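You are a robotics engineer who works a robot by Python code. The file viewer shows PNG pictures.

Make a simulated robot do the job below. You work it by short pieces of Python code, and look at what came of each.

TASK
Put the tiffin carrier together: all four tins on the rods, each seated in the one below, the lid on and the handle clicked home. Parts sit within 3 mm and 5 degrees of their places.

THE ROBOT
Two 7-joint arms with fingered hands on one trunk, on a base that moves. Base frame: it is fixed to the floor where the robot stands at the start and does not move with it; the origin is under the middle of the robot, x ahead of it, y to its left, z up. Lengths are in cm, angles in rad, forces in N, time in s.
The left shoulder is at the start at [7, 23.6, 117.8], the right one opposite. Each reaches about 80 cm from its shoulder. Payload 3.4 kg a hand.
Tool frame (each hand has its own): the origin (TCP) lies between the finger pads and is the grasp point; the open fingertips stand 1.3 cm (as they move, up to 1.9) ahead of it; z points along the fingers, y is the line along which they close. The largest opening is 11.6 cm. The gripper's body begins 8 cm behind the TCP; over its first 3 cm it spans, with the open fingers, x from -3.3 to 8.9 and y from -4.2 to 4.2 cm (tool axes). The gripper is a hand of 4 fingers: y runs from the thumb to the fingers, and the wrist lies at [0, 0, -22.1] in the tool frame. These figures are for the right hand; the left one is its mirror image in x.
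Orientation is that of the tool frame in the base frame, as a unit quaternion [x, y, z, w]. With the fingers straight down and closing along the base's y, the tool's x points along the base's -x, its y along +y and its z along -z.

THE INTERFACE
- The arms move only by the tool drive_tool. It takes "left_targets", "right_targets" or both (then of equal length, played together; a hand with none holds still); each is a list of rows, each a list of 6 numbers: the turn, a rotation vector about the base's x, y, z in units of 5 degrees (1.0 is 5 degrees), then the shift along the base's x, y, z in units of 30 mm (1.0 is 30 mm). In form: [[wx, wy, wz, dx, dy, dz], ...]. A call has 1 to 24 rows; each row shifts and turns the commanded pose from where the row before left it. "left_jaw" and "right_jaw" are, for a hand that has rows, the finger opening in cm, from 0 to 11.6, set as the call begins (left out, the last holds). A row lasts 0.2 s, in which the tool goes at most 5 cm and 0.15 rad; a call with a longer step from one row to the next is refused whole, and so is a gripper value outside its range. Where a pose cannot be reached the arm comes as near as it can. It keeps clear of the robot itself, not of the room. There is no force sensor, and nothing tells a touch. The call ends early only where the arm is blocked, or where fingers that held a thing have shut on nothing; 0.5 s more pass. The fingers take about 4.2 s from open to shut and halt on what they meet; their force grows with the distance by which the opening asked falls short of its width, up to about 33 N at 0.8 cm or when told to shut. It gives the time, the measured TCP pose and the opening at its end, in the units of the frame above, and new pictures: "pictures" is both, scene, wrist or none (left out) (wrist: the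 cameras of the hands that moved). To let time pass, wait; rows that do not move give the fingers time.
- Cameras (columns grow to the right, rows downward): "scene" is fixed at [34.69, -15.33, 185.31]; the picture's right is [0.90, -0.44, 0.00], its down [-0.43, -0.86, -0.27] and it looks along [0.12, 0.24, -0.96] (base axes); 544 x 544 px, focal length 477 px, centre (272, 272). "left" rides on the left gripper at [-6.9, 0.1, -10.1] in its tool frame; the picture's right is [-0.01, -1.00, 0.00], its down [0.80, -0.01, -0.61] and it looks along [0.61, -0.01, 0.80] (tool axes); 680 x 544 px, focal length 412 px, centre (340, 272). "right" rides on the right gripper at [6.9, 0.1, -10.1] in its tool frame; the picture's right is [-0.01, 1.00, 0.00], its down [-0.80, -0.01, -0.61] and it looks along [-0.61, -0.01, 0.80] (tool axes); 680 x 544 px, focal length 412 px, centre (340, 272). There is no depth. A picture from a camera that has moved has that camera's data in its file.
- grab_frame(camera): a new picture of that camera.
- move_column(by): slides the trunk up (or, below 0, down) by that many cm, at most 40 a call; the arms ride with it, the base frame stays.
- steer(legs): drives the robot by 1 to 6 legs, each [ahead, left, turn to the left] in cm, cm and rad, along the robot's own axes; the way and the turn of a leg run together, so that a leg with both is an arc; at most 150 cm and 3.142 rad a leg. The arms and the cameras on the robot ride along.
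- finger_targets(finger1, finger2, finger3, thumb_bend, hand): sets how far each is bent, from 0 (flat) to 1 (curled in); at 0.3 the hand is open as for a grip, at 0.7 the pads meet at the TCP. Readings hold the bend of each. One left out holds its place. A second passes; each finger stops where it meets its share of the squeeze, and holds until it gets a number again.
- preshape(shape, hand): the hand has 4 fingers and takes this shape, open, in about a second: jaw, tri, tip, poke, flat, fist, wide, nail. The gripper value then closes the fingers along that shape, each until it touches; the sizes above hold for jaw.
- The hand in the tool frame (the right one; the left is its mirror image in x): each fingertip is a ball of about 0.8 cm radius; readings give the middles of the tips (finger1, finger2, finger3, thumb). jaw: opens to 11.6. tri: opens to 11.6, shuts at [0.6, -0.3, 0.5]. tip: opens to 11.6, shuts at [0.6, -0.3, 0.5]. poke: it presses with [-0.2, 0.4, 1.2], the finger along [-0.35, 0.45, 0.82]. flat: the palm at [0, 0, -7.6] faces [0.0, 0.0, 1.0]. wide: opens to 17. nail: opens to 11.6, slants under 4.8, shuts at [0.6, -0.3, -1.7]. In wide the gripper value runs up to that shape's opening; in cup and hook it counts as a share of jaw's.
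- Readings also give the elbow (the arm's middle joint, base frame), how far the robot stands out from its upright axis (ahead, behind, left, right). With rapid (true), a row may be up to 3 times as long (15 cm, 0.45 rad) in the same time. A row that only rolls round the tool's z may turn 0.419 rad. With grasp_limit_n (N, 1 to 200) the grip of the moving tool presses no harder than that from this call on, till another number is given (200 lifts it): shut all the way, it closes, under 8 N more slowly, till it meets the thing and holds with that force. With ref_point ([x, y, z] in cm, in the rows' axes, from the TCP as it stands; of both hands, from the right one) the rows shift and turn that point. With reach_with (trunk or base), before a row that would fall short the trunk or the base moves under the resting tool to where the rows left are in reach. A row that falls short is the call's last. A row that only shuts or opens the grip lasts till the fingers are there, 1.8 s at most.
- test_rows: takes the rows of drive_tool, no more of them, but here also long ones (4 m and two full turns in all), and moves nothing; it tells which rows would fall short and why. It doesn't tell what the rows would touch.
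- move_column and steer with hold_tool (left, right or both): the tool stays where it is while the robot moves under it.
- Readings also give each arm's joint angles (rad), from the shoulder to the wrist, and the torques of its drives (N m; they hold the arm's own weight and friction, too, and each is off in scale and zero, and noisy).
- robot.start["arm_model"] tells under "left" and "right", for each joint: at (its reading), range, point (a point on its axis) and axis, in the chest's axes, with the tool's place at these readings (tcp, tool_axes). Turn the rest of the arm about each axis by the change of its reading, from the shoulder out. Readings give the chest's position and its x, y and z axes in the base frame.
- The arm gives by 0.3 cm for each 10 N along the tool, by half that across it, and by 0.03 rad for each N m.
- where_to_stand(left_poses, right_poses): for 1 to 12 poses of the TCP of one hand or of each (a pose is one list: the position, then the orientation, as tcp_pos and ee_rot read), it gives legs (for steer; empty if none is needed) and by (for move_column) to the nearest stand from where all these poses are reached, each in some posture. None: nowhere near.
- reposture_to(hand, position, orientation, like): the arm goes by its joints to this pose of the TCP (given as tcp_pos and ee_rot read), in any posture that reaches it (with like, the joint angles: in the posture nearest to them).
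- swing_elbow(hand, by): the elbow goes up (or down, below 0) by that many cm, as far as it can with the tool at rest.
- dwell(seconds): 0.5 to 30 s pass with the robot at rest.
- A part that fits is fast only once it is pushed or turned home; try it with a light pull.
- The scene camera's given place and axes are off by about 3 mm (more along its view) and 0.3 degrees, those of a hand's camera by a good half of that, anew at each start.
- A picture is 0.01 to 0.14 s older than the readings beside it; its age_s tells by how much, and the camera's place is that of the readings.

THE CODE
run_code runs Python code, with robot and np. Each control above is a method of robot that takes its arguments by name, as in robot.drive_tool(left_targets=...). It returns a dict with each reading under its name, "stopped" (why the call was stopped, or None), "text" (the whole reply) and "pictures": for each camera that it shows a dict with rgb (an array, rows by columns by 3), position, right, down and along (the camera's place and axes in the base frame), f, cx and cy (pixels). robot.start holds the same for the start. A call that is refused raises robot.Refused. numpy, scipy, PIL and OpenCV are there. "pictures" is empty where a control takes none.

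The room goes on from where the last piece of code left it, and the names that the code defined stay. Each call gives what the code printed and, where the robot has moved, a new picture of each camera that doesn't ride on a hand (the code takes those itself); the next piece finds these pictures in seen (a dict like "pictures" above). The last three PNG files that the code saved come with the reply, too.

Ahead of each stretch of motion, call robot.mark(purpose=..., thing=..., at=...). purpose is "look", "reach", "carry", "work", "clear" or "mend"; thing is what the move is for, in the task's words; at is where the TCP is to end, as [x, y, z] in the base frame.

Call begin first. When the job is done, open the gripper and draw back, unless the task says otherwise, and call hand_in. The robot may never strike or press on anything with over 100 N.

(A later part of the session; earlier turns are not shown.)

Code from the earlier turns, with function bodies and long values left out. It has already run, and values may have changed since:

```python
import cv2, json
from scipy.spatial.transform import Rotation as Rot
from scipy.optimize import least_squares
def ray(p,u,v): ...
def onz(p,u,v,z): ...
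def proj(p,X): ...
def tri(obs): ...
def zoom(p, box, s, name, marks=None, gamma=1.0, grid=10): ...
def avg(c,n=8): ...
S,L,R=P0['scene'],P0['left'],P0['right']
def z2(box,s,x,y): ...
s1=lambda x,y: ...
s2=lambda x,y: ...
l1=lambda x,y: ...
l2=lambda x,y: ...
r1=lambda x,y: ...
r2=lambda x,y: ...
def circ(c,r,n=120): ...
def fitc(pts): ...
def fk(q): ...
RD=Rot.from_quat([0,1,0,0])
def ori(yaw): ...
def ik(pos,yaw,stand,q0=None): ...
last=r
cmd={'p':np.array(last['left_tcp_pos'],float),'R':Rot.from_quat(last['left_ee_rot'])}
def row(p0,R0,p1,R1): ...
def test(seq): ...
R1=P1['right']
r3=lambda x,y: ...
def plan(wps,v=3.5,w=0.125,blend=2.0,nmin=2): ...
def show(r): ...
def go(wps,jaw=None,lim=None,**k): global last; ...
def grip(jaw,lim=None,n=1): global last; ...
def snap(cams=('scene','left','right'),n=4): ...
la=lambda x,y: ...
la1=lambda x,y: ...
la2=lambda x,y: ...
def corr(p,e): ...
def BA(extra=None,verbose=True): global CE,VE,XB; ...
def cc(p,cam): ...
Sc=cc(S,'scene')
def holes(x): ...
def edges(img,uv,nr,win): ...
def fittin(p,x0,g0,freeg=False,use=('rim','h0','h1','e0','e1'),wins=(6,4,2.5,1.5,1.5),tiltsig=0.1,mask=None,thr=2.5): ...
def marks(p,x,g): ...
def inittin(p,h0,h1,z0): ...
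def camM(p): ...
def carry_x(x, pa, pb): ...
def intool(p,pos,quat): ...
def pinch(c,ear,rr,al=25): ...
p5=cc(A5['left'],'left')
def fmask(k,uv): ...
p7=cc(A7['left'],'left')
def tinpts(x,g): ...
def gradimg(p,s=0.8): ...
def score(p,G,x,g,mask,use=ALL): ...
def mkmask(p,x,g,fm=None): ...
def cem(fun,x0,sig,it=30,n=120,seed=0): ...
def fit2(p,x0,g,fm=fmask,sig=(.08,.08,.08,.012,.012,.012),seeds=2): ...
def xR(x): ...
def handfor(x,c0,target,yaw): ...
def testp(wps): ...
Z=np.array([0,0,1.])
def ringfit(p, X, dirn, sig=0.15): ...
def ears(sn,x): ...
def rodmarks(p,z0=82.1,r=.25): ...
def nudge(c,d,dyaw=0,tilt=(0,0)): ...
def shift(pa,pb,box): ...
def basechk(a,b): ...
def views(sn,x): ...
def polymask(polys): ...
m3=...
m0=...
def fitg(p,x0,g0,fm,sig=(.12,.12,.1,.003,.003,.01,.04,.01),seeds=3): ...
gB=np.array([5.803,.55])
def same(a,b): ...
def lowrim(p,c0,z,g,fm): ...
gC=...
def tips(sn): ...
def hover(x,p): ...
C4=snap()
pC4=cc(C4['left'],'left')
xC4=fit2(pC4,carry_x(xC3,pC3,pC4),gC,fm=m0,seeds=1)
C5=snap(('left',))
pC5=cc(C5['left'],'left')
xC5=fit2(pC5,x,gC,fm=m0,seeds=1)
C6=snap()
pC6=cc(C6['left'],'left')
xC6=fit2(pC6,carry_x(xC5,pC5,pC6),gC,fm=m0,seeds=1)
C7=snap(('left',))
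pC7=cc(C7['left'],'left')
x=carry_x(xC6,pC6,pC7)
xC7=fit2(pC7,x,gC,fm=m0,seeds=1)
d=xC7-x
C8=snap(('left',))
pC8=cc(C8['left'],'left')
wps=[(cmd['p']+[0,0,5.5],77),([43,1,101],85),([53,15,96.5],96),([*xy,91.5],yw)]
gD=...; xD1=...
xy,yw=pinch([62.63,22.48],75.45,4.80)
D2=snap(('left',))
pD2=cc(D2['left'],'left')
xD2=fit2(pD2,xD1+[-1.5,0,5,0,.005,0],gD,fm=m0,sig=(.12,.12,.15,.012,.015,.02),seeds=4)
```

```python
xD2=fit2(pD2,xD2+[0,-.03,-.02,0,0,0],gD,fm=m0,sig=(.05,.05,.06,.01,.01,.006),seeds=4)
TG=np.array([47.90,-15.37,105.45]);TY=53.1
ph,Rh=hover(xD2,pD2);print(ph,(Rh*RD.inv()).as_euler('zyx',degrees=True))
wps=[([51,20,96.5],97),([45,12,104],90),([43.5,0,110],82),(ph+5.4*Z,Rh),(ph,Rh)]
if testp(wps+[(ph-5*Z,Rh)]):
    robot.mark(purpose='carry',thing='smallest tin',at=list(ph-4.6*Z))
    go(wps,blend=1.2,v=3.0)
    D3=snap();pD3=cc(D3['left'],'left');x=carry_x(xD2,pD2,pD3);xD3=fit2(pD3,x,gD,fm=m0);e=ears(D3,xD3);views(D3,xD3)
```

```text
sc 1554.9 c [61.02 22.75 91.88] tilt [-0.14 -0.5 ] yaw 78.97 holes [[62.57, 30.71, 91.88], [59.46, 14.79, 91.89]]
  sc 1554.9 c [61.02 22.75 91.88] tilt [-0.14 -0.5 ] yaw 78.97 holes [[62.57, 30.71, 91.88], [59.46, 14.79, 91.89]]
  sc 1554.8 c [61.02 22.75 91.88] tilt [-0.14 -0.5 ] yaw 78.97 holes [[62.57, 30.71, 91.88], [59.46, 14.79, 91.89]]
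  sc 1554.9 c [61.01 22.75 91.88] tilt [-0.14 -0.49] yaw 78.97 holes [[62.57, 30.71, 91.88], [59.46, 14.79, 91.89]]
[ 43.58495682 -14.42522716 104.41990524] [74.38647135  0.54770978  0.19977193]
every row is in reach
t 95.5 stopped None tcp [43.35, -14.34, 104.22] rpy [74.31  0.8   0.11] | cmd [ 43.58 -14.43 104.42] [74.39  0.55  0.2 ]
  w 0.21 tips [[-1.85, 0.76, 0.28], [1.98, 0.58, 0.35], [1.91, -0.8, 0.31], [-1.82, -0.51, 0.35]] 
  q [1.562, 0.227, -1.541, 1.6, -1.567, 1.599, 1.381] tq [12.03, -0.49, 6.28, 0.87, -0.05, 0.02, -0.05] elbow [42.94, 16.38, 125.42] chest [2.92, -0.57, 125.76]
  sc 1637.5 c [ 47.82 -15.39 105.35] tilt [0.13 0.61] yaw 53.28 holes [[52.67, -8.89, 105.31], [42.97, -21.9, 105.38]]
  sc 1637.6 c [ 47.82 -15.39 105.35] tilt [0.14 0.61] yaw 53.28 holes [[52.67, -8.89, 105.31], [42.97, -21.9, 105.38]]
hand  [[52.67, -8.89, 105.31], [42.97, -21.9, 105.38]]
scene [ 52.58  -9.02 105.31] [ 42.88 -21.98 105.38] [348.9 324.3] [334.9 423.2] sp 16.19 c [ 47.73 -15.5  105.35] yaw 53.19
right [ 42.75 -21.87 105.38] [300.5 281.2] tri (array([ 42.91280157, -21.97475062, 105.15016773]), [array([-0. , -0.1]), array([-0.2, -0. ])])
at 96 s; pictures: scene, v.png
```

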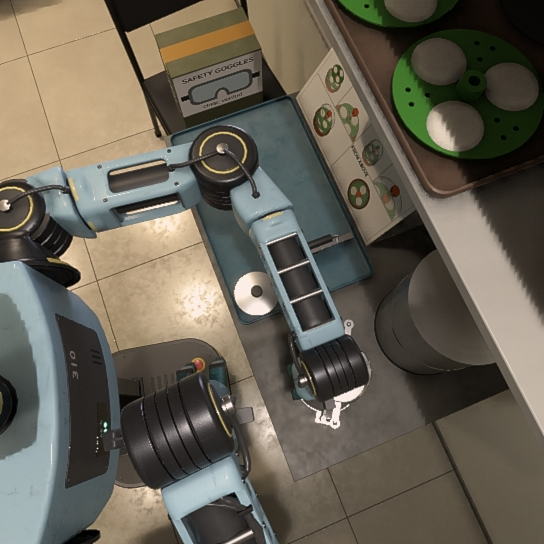

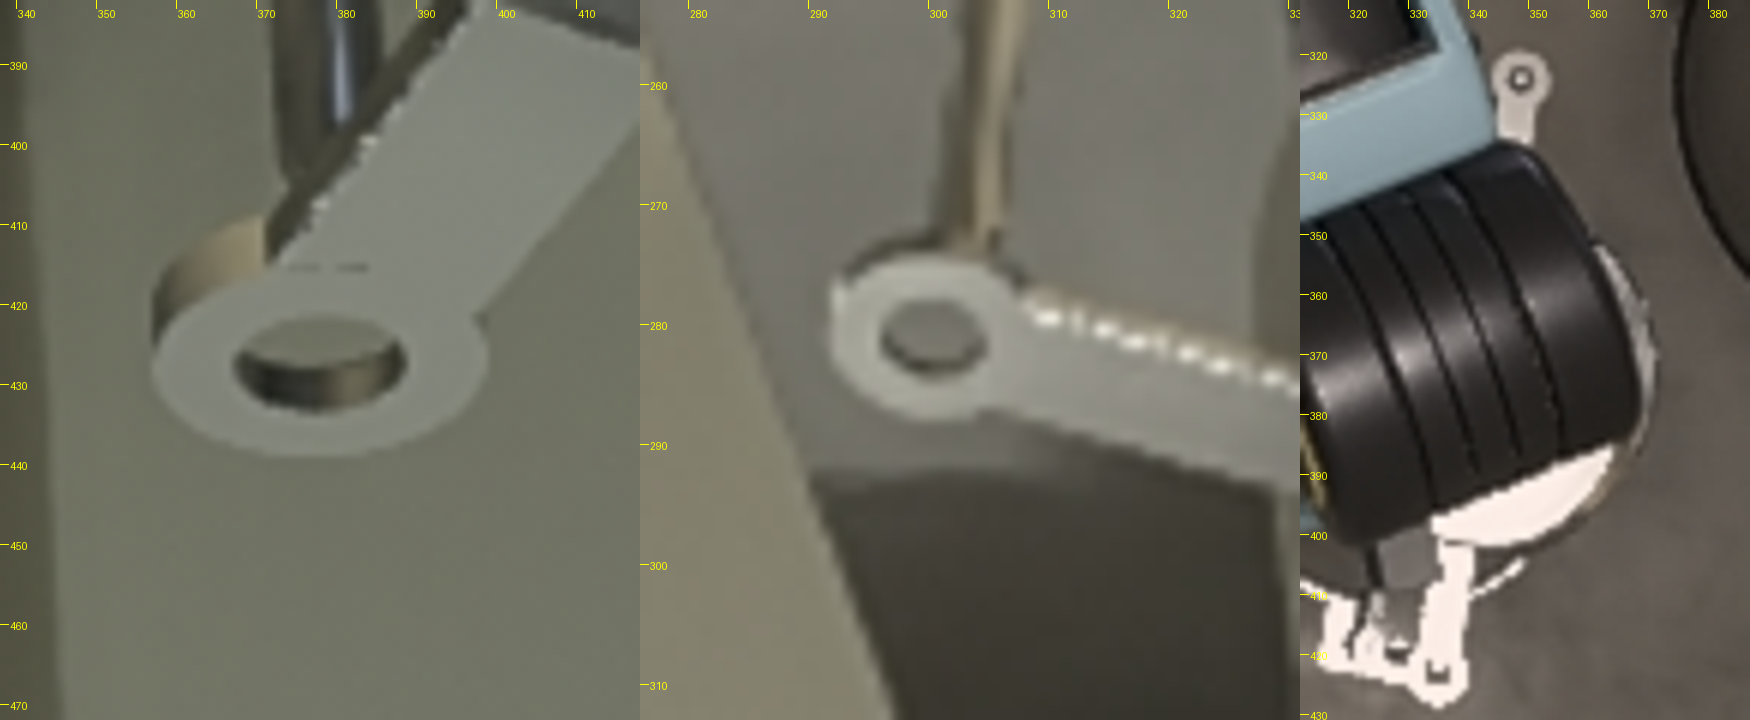

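```python
pe,Re=nudge(xD3[:3],[.09,.05,-.1],-.05,-xD3[3:5]*.5)
go([(pe,Re),(pe+[0,0,-1.3],Re)],v=.4,w=.005,blend=0)
D5=snap();pD5=cc(D5['left'],'left');x=carry_x(xD3,pD3,pD5);xD5=fit2(pD5,x,gD,fm=m0,seeds=1)
d=xD5-x;print(d[:3].round(2),np.degrees(d[3:]).round(2));e=ears(D5,xD5);views(D5,xD5)
```

```text
t 97.2 stopped None tcp [43.53, -14.25, 102.9] rpy [74.4   0.32  0.04] | cmd [ 43.68 -14.37 103.  ] [74.34  0.24  0.13]
  w 0.21 tips [[-1.85, 0.76, 0.28], [1.98, 0.58, 0.35], [1.91, -0.8, 0.31], [-1.82, -0.51, 0.35]] 
  q [1.545, 0.234, -1.559, 1.606, -1.592, 1.574, 1.377] tq [11.75, -1.25, 6.38, 0.73, -0.09, -0.03, 0.03] elbow [42.64, 16.59, 125.06] chest [2.93, -0.58, 125.76]
  sc 1633.2 c [ 47.97 -15.14 104.15] tilt [-0.04  0.35] yaw 53.21 holes [[52.83, -8.64, 104.12], [43.11, -21.63, 104.19]]
[-0. -0. -0.] [-0.11  0.01  0.01]
hand  [[52.83, -8.64, 104.12], [43.11, -21.63, 104.19]]
scene [ 52.8   -8.84 104.12] [ 43.1  -21.82 104.19] [348.4 324. ] [334.7 421.4] sp 16.2 c [ 47.95 -15.33 104.15] yaw 53.22
right [ 42.94 -21.67 104.19] [304.1 274.4] tri (array([ 43.14975293, -21.80602255, 103.87348573]), [array([-0. , -0.2]), array([-0.4, -0. ])])
at 97 s; pictures: scene, v.png
```

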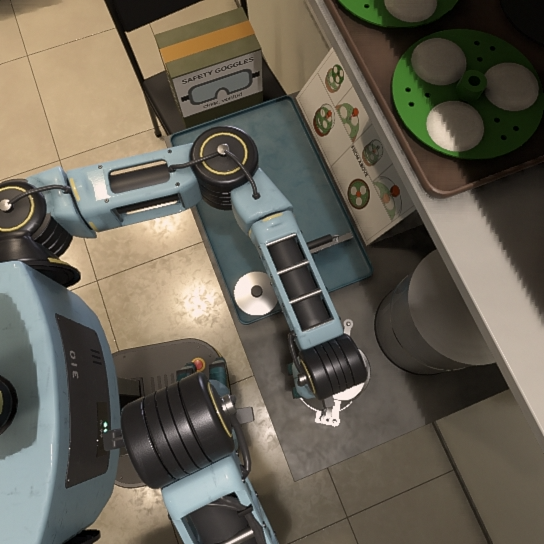

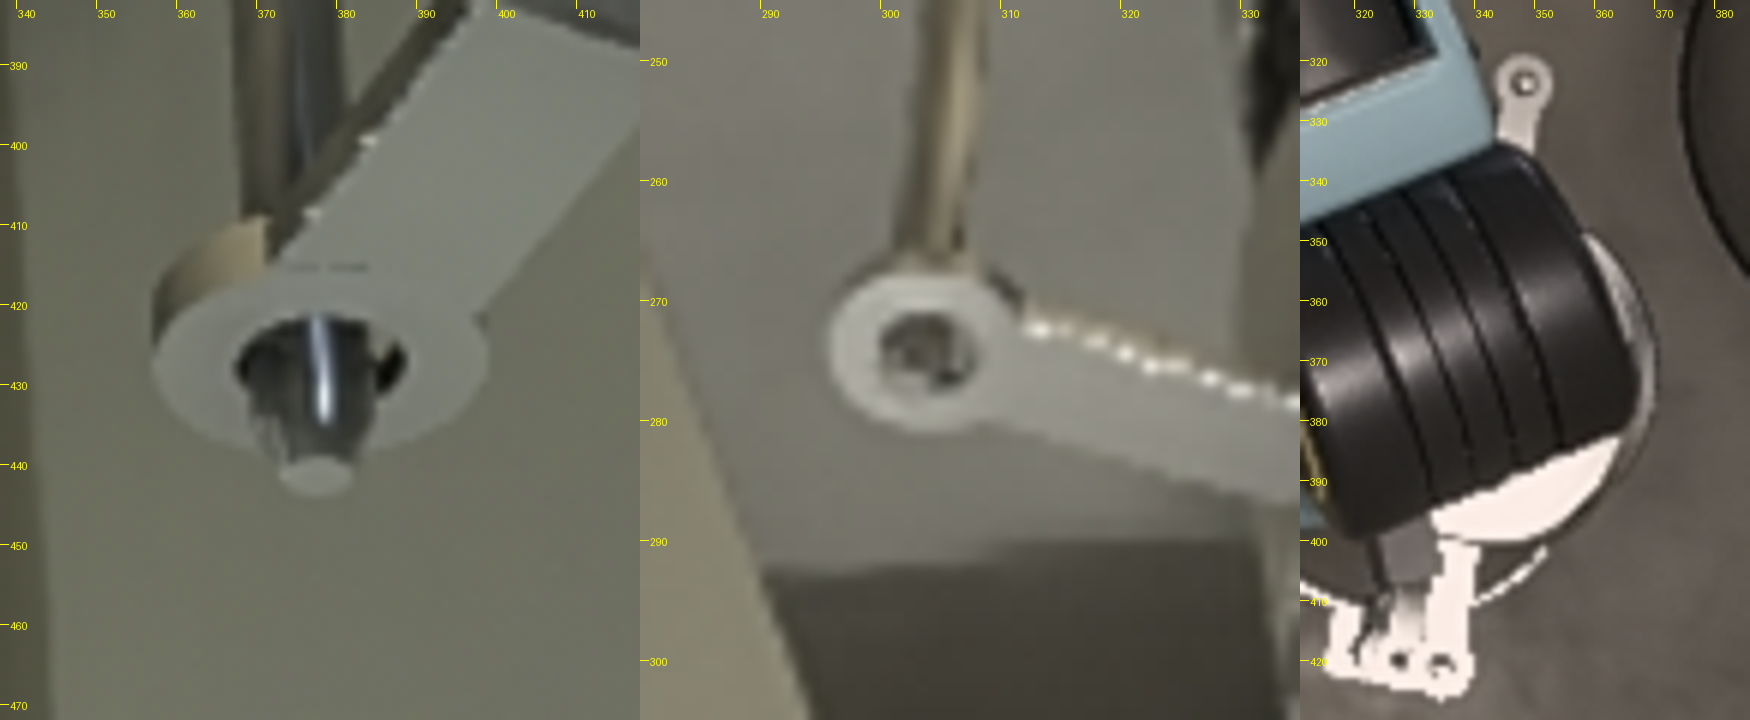

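```python
go([(cmd['p']+[-.09,0,-1],cmd['R']),(cmd['p']+[-.09,0,-3.15],cmd['R'])],v=.7,blend=0)
D7=snap(('left',));pD7=cc(D7['left'],'left');x=carry_x(xD5,pD5,pD7);xD7=fit2(pD7,x,gD,fm=m0,seeds=1);d=xD7-x;print(d[:3].round(2),np.degrees(d[3:]).round(2))
zoom(pD7,(250,0,680,480),2,'l0.png',grid=50)
assert np.abs(d[:3]).max()<.15 and np.abs(np.degrees(d[3:])).max()<1.2 and xD7[2]<101.15
robot.mark(purpose='clear',thing='smallest tin',at=list(cmd['p']+[0,0,6]))
grip(3.0,n=1)
D8=snap(('left',));pD8=cc(D8['left'],'left');xD8=fit2(pD8,xD7,gD,fm=m3,seeds=1)
assert last['left_grip_width']>2
yw=53.1;e53=np.array([np.cos(np.radians(yw)),np.sin(np.radians(yw)),0])
pk=np.array([42.71,7.74,85.3])-1.9*e53
wps=[(cmd['p']+[0,0,5.5],74),([42,-3,103],62),(pk+7*Z,yw),(pk+4.5*Z,yw)]
if testp(wps+[(pk,yw)]):
    robot.mark(purpose='reach',thing='lid',at=list(pk))
    go(wps,blend=1.2)
    E1=snap();pE1=cc(E1['left'],'left')
    for c in ('scene','right'): fit2(cc(E1[c],c),np.r_[47.85,-15.3,100.83,0,0,np.radians(53.2)],gD,fm=None,sig=(.1,.1,.01,.001,.001,.005),seeds=1)
    zoom(pE1,(0,0,680,544),2,'l.png',marks=np.r_[proj(pE1,circ([42.71,7.74,85.27],1.15,30)),proj(pE1,circ([42.71,7.74,82.8],4.9,60))],grid=50)
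    zoom(E1['right'],(280,120,480,340),6,'r.png')
```

```text
t 99.1 stopped None tcp [43.59, -14.3, 99.73] rpy [74.4   0.41 -0.03] | cmd [ 43.59 -14.37  99.85] [74.34  0.24  0.13]
  w 0.21 tips [[-1.85, 0.76, 0.28], [1.98, 0.58, 0.35], [1.91, -0.8, 0.31], [-1.82, -0.51, 0.35]] 
  q [1.497, 0.229, -1.6, 1.593, -1.637, 1.524, 1.374] tq [12.32, -1.28, 6.45, 1.03, -0.05, 0.03, -0.01] elbow [42.75, 16.39, 123.72] chest [2.93, -0.58, 125.76]
  sc 1566.4 c [ 48.03 -15.33 101.15] tilt [-0.09  0.27] yaw 53.11 holes [[52.9, -8.84, 101.11], [43.16, -21.81, 101.18]]
[0. 0. 0.] [ 0.   -0.   -0.01]
t 100.6 stopped None tcp [43.6, -14.32, 99.68] rpy [74.4   0.32  0.04] | cmd [ 43.59 -14.37  99.85] [74.34  0.24  0.13]
  w 3.01 tips [[-1.93, 2.32, 0.39], [1.91, 2.31, 0.52], [1.89, -2.29, 0.45], [-1.88, -2.31, 0.55]] 
  q [1.497, 0.229, -1.6, 1.593, -1.641, 1.522, 1.374] tq [11.83, -1.04, 5.9, 1.02, -0.02, 0.05, -0.01] elbow [43.1, 16.1, 123.37] chest [2.91, -0.58, 125.77]
  sc 1393.0 c [ 47.96 -15.38 100.68] tilt [-0.24  0.01] yaw 53.12 holes [[52.82, -8.9, 100.65], [43.09, -21.87, 100.71]]
every row is in reach
t 104.1 stopped None tcp [41.44, 6.24, 89.79] rpy [53.13  0.05  0.1 ] | cmd [41.57  6.22 89.8 ] [53.1  0.  -0. ]
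  w 2.97 tips [[-1.93, 2.32, 0.39], [1.91, 2.31, 0.52], [1.89, -2.29, 0.45], [-1.88, -2.31, 0.55]] 
  q [1.318, 0.948, -1.782, 2.164, -1.937, 1.319, 0.916] tq [8.45, -0.37, 5.0, 1.95, 0.03, 0.1, 0.02] elbow [38.28, 35.65, 120.57] chest [2.84, -0.2, 125.84]
  sc 4105.5 c [ 47.8  -15.41 100.81] tilt [-0.    0.03] yaw 52.97 holes [[52.68, -8.94, 100.8], [42.91, -21.89, 100.81]]
  sc 3018.1 c [ 47.82 -15.38 100.8 ] tilt [-0.18  0.01] yaw 52.73 holes [[52.73, -8.92, 100.78], [42.91, -21.83, 100.82]]
at 104 s; pictures: scene, l0.png, l.png, r.png
```

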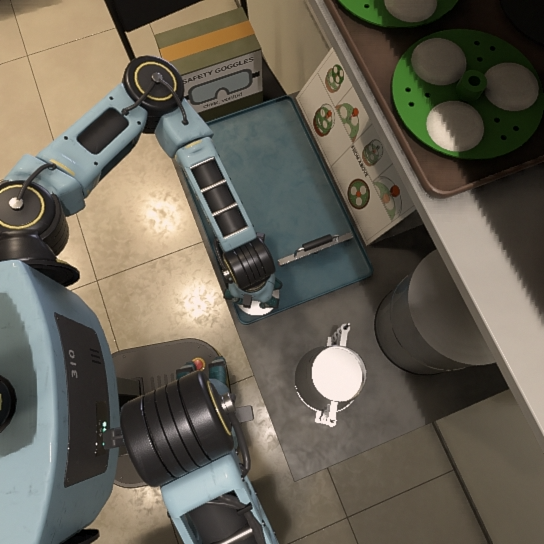

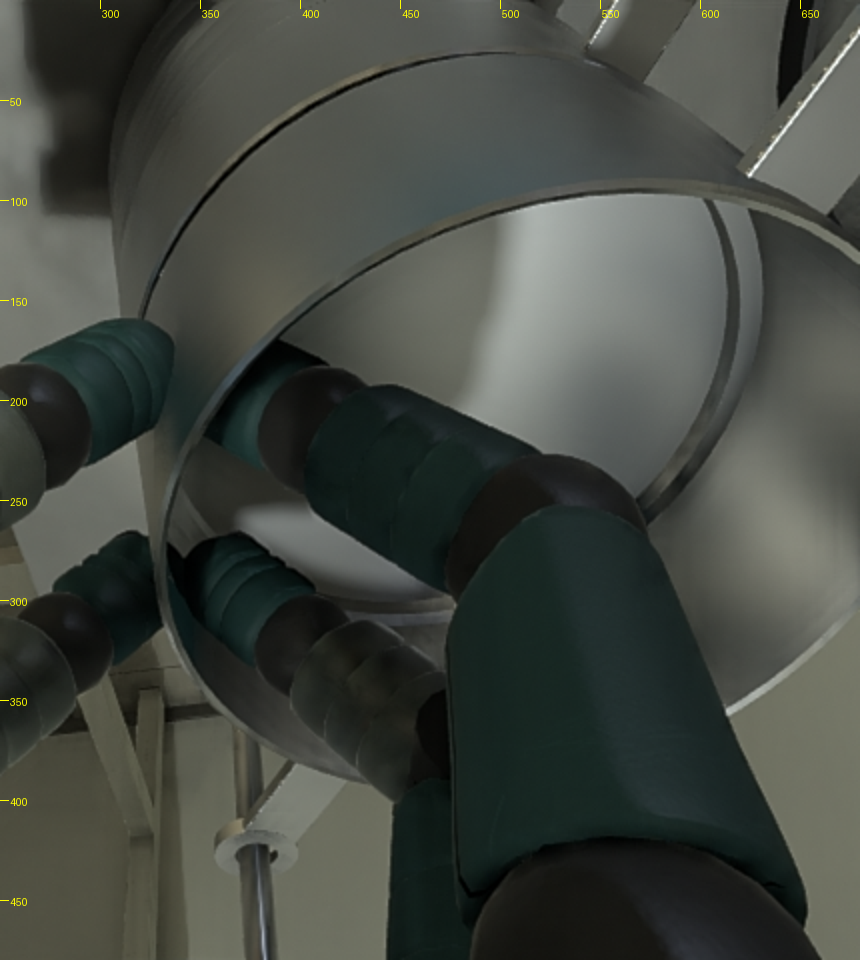

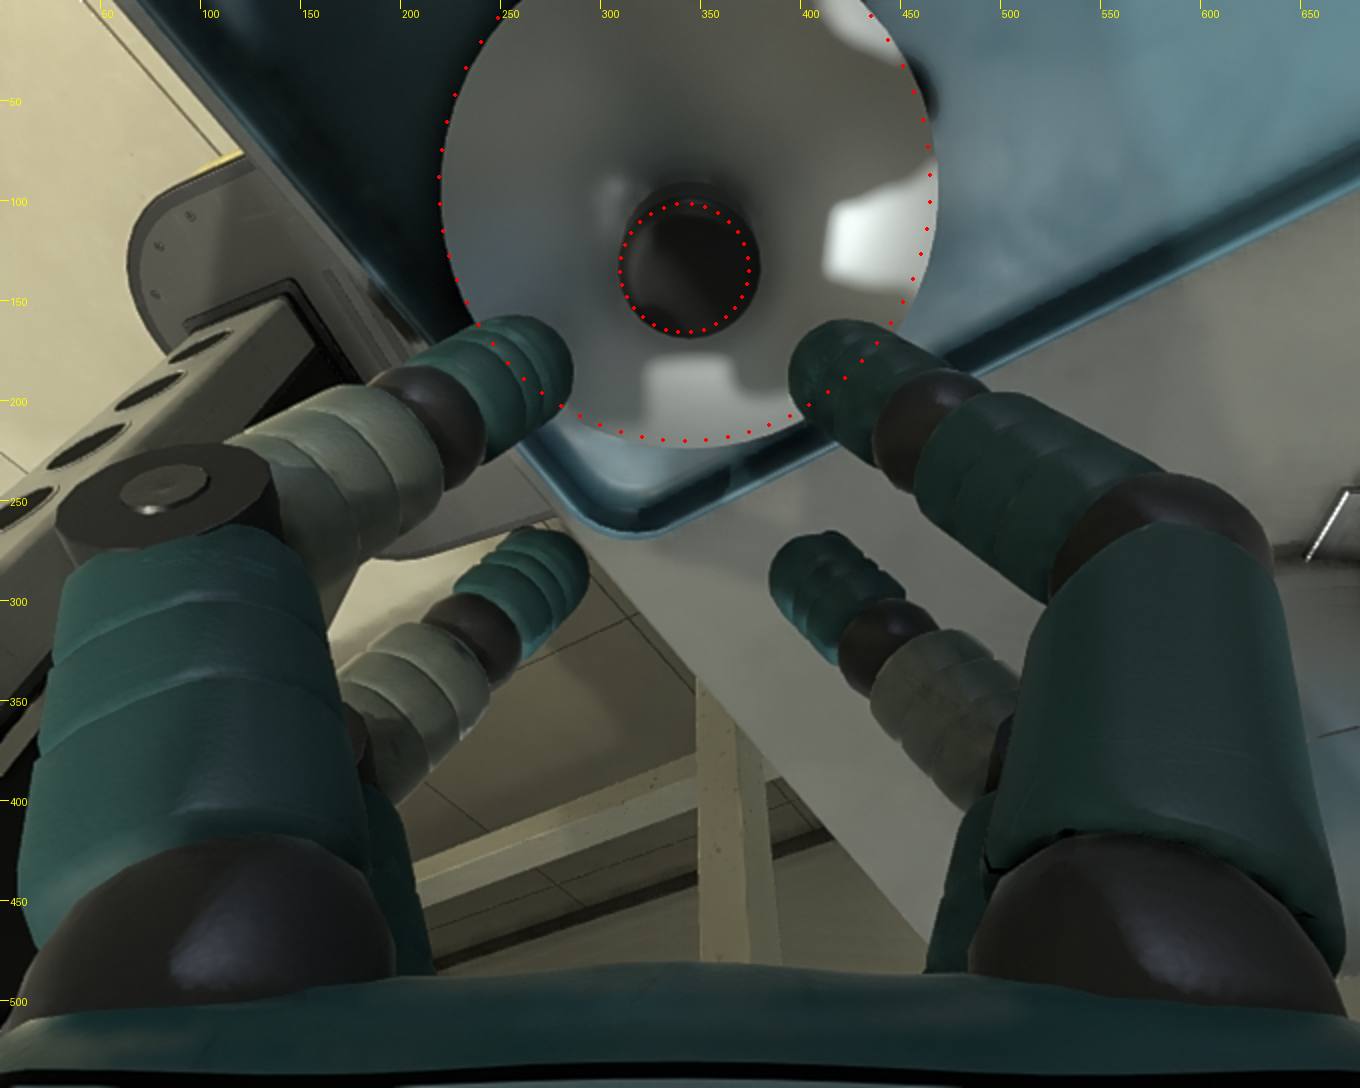

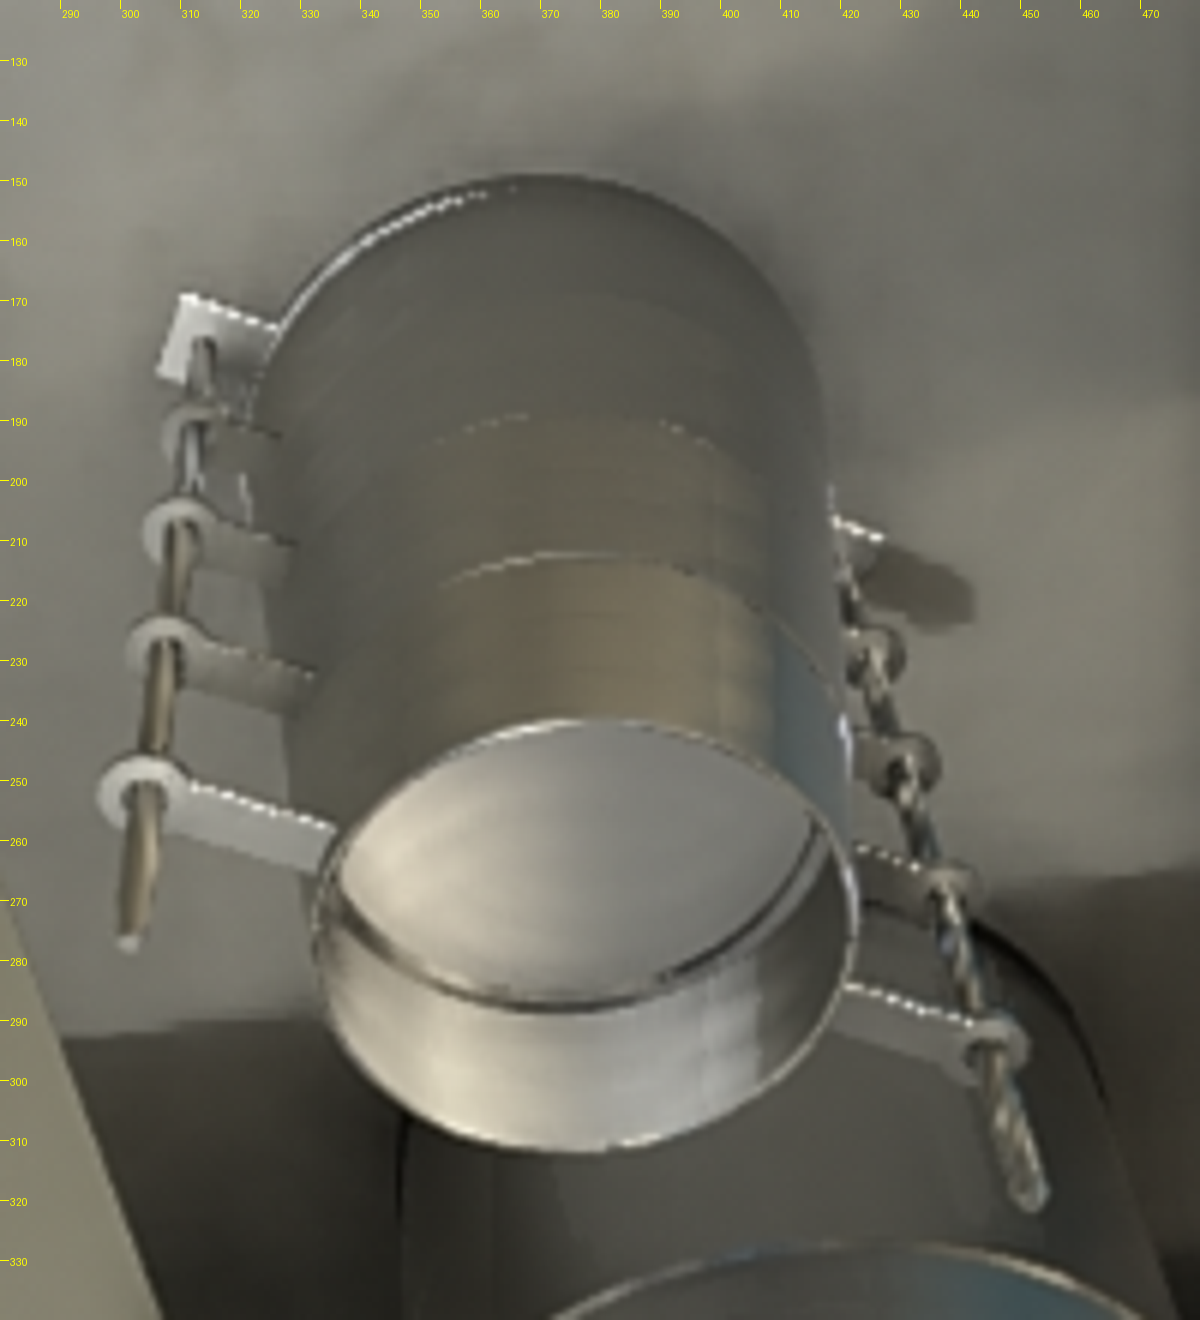

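```python
pr=cc(E1['right'],'right')
for (xy_,v) in (((43.05,-21.76),192.4),((42.95,-21.82),208.8),((42.9,-21.8),228.3),((42.93,-21.88),252.3)):
    s=least_squares(lambda z:proj(pr,[*xy_,z[0]])[1]-v,[90]);print(s.x.round(2),end=' ')
print()
def cscore(p,G,X,ok=None,closed=True):
    uv=proj(p,X);tg=np.gradient(uv,axis=0);tg/=np.linalg.norm(tg,axis=1)[:,None];nr=np.c_[tg[:,1],-tg[:,0]]
    if ok is not None: uv,nr=uv[ok],nr[ok]
    if len(uv)==0: return 0
    m=(uv-.5).astype(np.float32)
    gx=cv2.remap(G[0],m[None,:,0],m[None,:,1],cv2.INTER_LINEAR)[0];gy=cv2.remap(G[1],m[None,:,0],m[None,:,1],cv2.INTER_LINEAR)[0]
    return np.sqrt(1+np.linalg.norm(gx*nr[:,:1]+gy*nr[:,1:],axis=1)).sum()
VS=[cc(L,'left'),cc(R,'right'),cc(R1,'right'),Sc,pE1,p5,p7];GS=[gradimg(p).astype(np.float32) for p in VS]
sc,y=cem(lambda y:sum(cscore(p,G,circ(y[:3],y[3])) for p,G in zip(VS,GS)),[42.75,7.7,82.9,4.92],[.08,.08,.15,.05]);print('lid edge',y.round(2));lidz,lidr=y[2:]
sc,y=cem(lambda y:cscore(pE1,GS[4],circ([y[0],y[1],lidz],y[2])),[42.75,7.7,4.92],[.08,.08,.05]);print('lid edge E1',y.round(2))
for z in (84.9,85.1,85.3): print(z,fitc([onz(pE1,u/2,v/2,z) for u,v in [(618,268),(761,268),(689,338.5),(637,315),(741,315)]]))
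zoom(p5,(230,430,310,495),14,'l0.png',marks=np.concatenate([proj(p5,circ([42.71,7.74,z],1.2,30)) for z in (84.2,85.27)]),gamma=.6)
zoom(p7,(240,385,320,450),14,'l.png',marks=np.concatenate([proj(p7,circ([42.71,7.74,z],1.2,30)) for z in (84.2,85.27)]),gamma=.6)
```

```text
[87.01] [91.51] [96.06] [100.66] 
lid edge [42.73  7.74 83.02  4.95]
lid edge E1 [42.74  7.63  4.93]
84.9 (array([42.72,  7.6 ]), np.float64(1.31), array([ 0.  ,  0.  ,  0.01, -0.01, -0.01]))
85.1 (array([42.75,  7.65]), np.float64(1.29), array([ 0.  ,  0.  ,  0.01, -0.01, -0.01]))
85.3 (array([42.79,  7.71]), np.float64(1.27), array([ 0.  ,  0.  ,  0.01, -0.01, -0.01]))
at 104 s; pictures: l0.png, l.png
```

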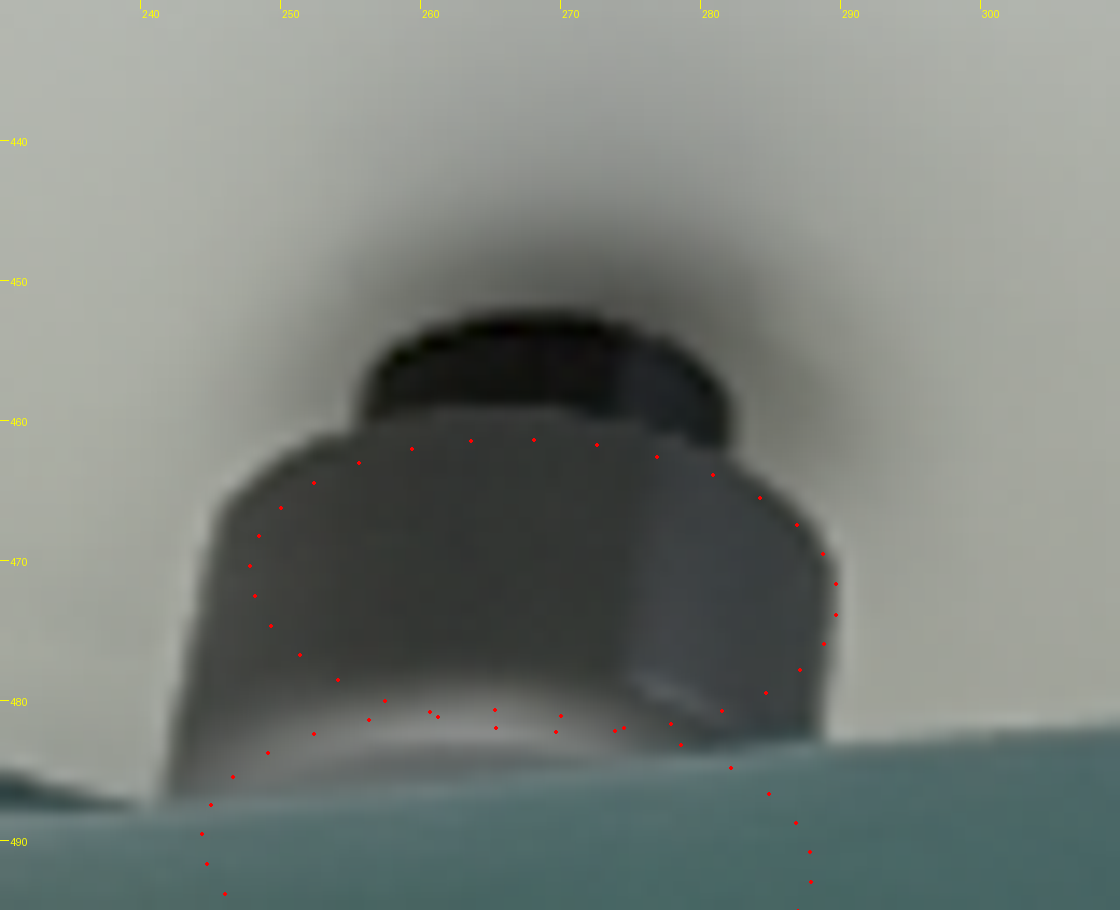

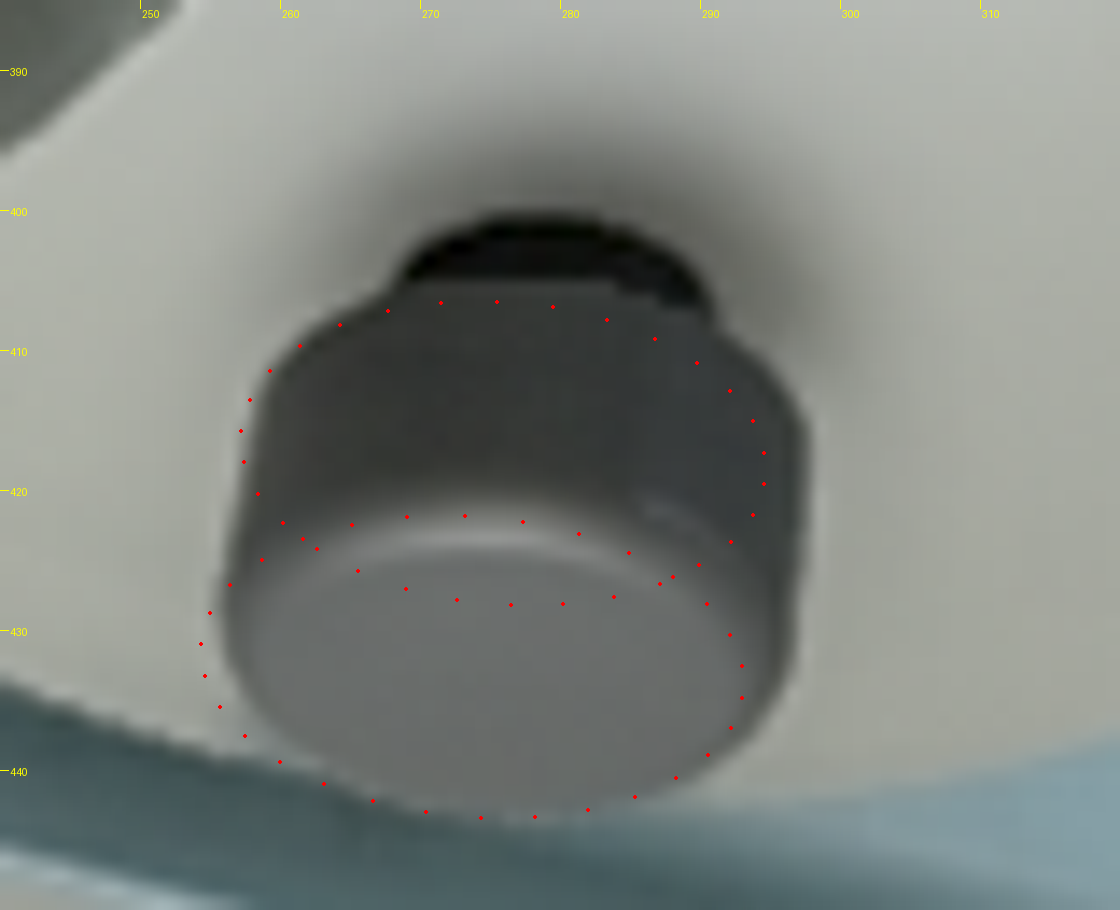

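```python
print(Rot.from_quat(last['left_ee_rot']).inv().apply(E1['left']['position']-cmd['p']).round(2))
pk=np.array([42.78,7.66,85.15])-1.9*e53
robot.mark(purpose='reach',thing='lid',at=list(pk))
go([(pk,yw)],jaw=4.0,v=1.8)
def lidpts(y,r=None,dz=0,n=160): return Rot.from_rotvec([y[3],y[4],0]).apply(circ([0,0,dz],r or lidr,n))+y[:3]
def fitlid(p,y0,sig=(.1,.1,.1,.015,.015),seeds=3):
    G=gradimg(p).astype(np.float32);uv=proj(p,lidpts(y0));ok=(uv[:,1]>6)&((uv[:,1]<185)|((uv[:,1]>240)&(abs(uv[:,0]-340)<100)));sig=np.array(sig)
    rs=[cem(lambda y:cscore(p,G,lidpts(y),ok)-.5*(((y-y0)/sig)**2).sum(),y0,sig,seed=s) for s in range(seeds)]
    for sc,y in rs: print('  lid sc %.1f'%sc,y[:3].round(2),np.degrees(y[3:]).round(2))
    return max(rs,key=lambda a:a[0])[1]
lidr=4.94
E2=snap(('left',));pE2=cc(E2['left'],'left');yE2=fitlid(pE2,np.r_[42.74,7.66,83.0,0,0],sig=(.1,.1,.1,.002,.002))
off=cmd['R'].inv().apply(yE2[:3]-E2['left']['position'])+[-6.9,.1,-10.1];print('lid in tool',off.round(2))
zoom(pE2,(120,0,560,360),3,'l0.png',marks=proj(pE2,lidpts(yE2))[::2],grid=50)
if abs(off[0]+1.9)<.17:
    grip(1.6,lim=15,n=2)
    E3=snap(('left',));pE3=cc(E3['left'],'left');yE3=fitlid(pE3,yE2)
    zoom(pE3,(120,0,560,360),3,'l.png',marks=proj(pE3,lidpts(yE3))[::2],grid=50)
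```

```text
[ -6.85   0.1  -10.07]
t 105.5 stopped None tcp [41.68, 6.2, 85.06] rpy [53.13  0.05  0.1 ] | cmd [41.64  6.14 85.15] [53.1  0.  -0. ]
  w 3.91 tips [[-1.92, 2.81, 0.44], [1.93, 2.82, 0.43], [1.92, -2.73, 0.43], [-1.83, -2.83, 0.48]] 
  q [1.227, 0.89, -1.822, 2.058, -2.028, 1.236, 0.909] tq [8.09, -0.07, 4.49, 2.49, -0.08, -0.05, 0.02] elbow [38.46, 34.4, 118.53] chest [2.84, -0.21, 125.84]
  lid sc 605.6 [42.75  7.78 83.  ] [-0.01  0.02]
  lid sc 605.6 [42.75  7.78 83.  ] [-0.01  0.01]
  lid sc 605.7 [42.75  7.78 83.  ] [-0.02  0.01]
lid in tool [-1.93  0.22  2.06]
t 106.6 stopped None tcp [41.67, 6.2, 85.04] rpy [53.13  0.05  0.1 ] | cmd [41.64  6.14 85.15] [53.1  0.  -0. ]
  w 1.93 tips [[-1.96, 1.82, 0.36], [1.82, 0.44, -0.03], [1.9, -0.7, 0.02], [-1.8, -1.64, 0.43]] 
  q [1.227, 0.89, -1.822, 2.058, -2.028, 1.234, 0.909] tq [8.69, 0.25, 4.81, 2.61, -0.05, 0.06, -0.02] elbow [38.46, 34.4, 118.53] chest [2.84, -0.2, 125.84]
  lid sc 539.3 [42.85  7.75 83.03] [-0.45 -0.02]
  lid sc 539.3 [42.85  7.75 83.03] [-0.44 -0.02]
  lid sc 539.4 [42.85  7.75 83.03] [-0.44 -0.03]
at 107 s; pictures: scene, l0.png, l.png
```

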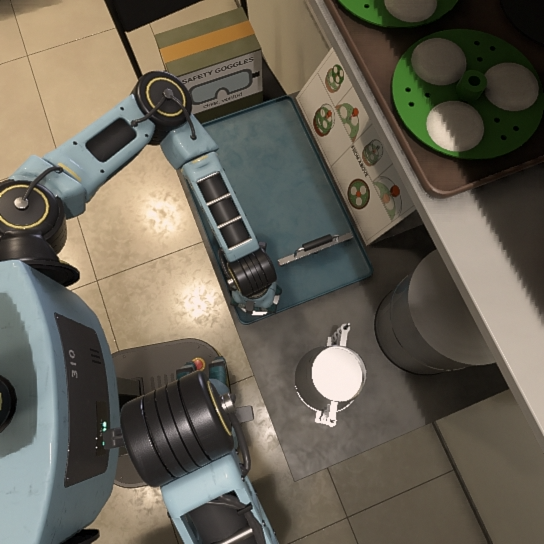

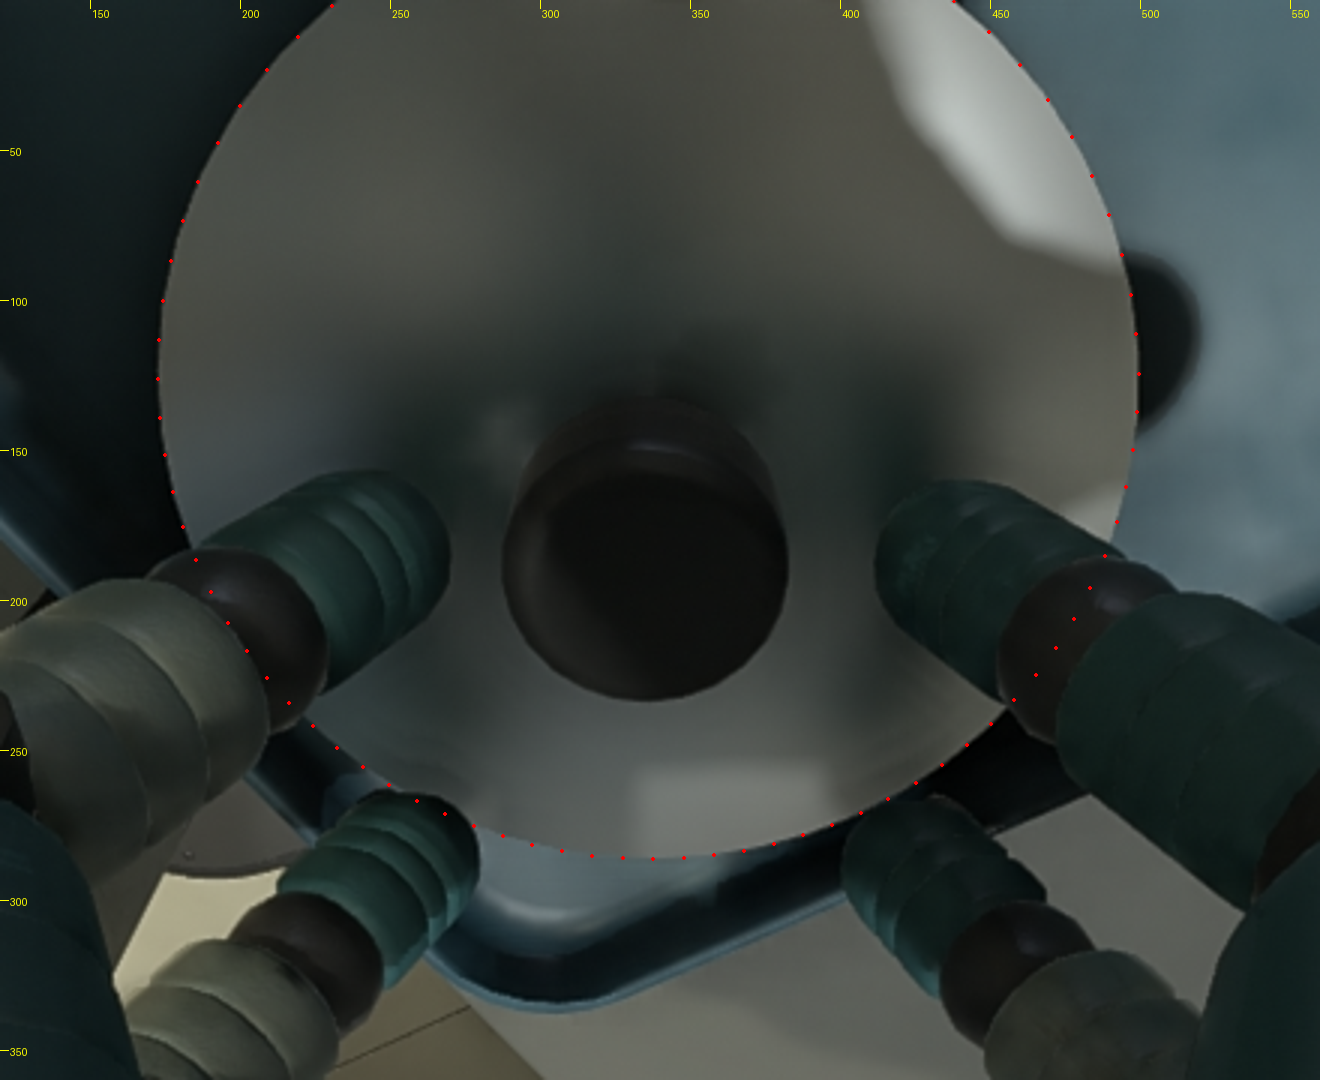

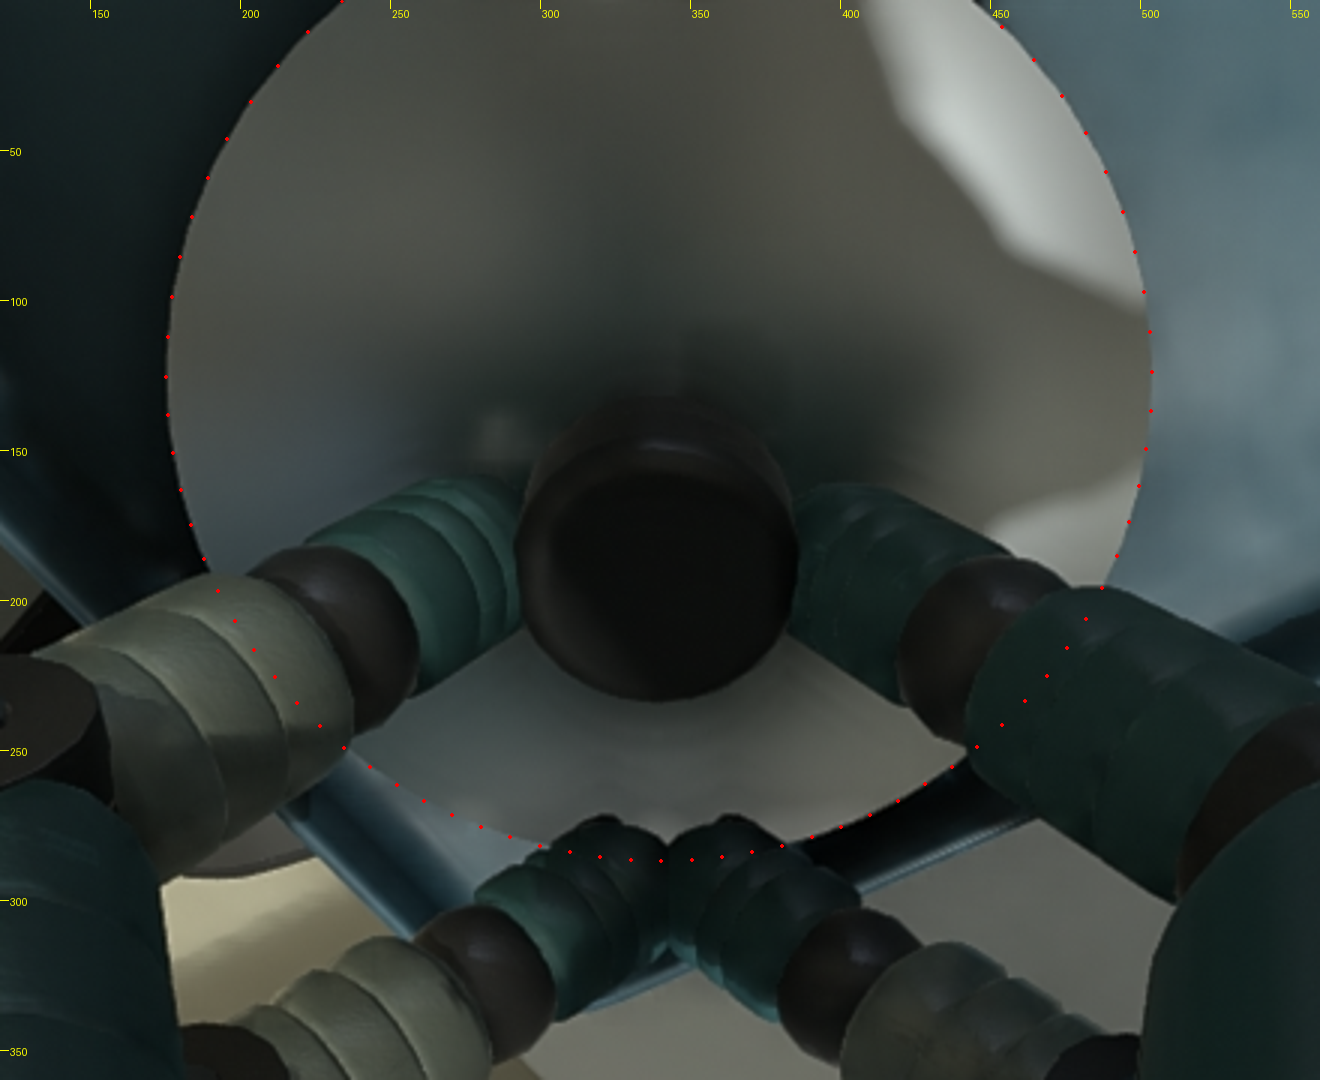

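```python
robot.mark(purpose='carry',thing='lid',at=[46.7,-16.9,103.5])
go([(cmd['p']+[0,0,3],yw)],v=1.8)
def carry_y(y,pa,pb): return carry_x(np.r_[y,0],pa,pb)[:5]
E4=snap(('left',));pE4=cc(E4['left'],'left');y=carry_y(yE3,pE3,pE4);yE4=fitlid(pE4,y,sig=(.1,.1,.15,.03,.03));d=yE4-y;print(d[:3].round(2),np.degrees(d[3:]).round(2))
assert not last['stopped'] and np.abs(d[:3]).max()<.25 and np.abs(d[3:]).max()<.05
LT=np.array([47.83,-15.39,102.8])
ph,Rh=handfor(np.r_[yE4,0],E4['cmd'],LT+[.1,.05,.1],0);print(ph,(Rh*RD.inv()).as_euler('zyx',degrees=True))
wps=[([42,4,100],yw),([44,-4,109],yw),(ph+4.2*Z,Rh),(ph,Rh)]
if testp(wps+[(ph-2*Z,Rh)]):
    go(wps,blend=1.2,v=3.0)
    E5=snap();pE5=cc(E5['left'],'left');y=carry_y(yE4,pE4,pE5);yE5=fitlid(pE5,y)
    xD9=np.r_[47.9,-15.3,100.8,0,0,np.radians(53)]
    zoom(pE5,(0,0,680,544),2,'l.png',grid=50)
    zoom(E5['right'],(280,180,480,380),6,'r.png')
    zoom(E5['scene'],(290,300,400,440),8,'s.png')
```

```text
t 108.0 stopped None tcp [41.81, 6.18, 87.87] rpy [53.13  0.15  0.05] | cmd [41.64  6.14 88.15] [53.1  0.  -0. ]
  w 1.91 tips [[-1.96, 1.82, 0.36], [1.82, 0.44, -0.03], [1.9, -0.7, 0.02], [-1.8, -1.64, 0.43]] 
  q [1.271, 0.925, -1.787, 2.119, -1.977, 1.29, 0.906] tq [8.66, 0.02, 4.98, 2.27, 0.03, 0.05, -0.01] elbow [38.23, 34.96, 119.51] chest [2.85, -0.2, 125.84]
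  lid sc 438.8 [43.02  7.83 85.87] [-0.87 -0.31]
  lid sc 438.7 [43.02  7.83 85.87] [-0.9  -0.32]
  lid sc 438.7 [43.02  7.83 85.87] [-0.87 -0.3 ]
[-0.   -0.01 -0.01] [-0.45 -0.46]
[ 46.55852574 -17.06363328 105.16349704] [53.09760215  0.31484452  0.87270694]
every row is in reach
t 112.5 stopped None tcp [46.47, -16.84, 105.16] rpy [53.13  0.51  0.77] | cmd [ 46.56 -17.06 105.16] [53.1   0.31  0.87]
  w 1.91 tips [[-1.96, 1.82, 0.36], [1.82, 0.44, -0.03], [1.9, -0.7, 0.02], [-1.8, -1.64, 0.43]] 
  q [1.602, 0.115, -1.559, 1.37, -1.539, 1.604, 0.888] tq [12.95, -1.16, 6.05, 0.42, 0.02, 0.14, -0.04] elbow [42.32, 13.17, 126.66] chest [2.82, -0.47, 125.74]
  lid sc 334.2 [ 47.68 -15.29 103.08] [0.12 0.15]
  lid sc 334.2 [ 47.68 -15.29 103.08] [0.11 0.14]
  lid sc 334.2 [ 47.68 -15.29 103.08] [0.12 0.15]
at 113 s; pictures: scene, l.png, r.png, s.png
```

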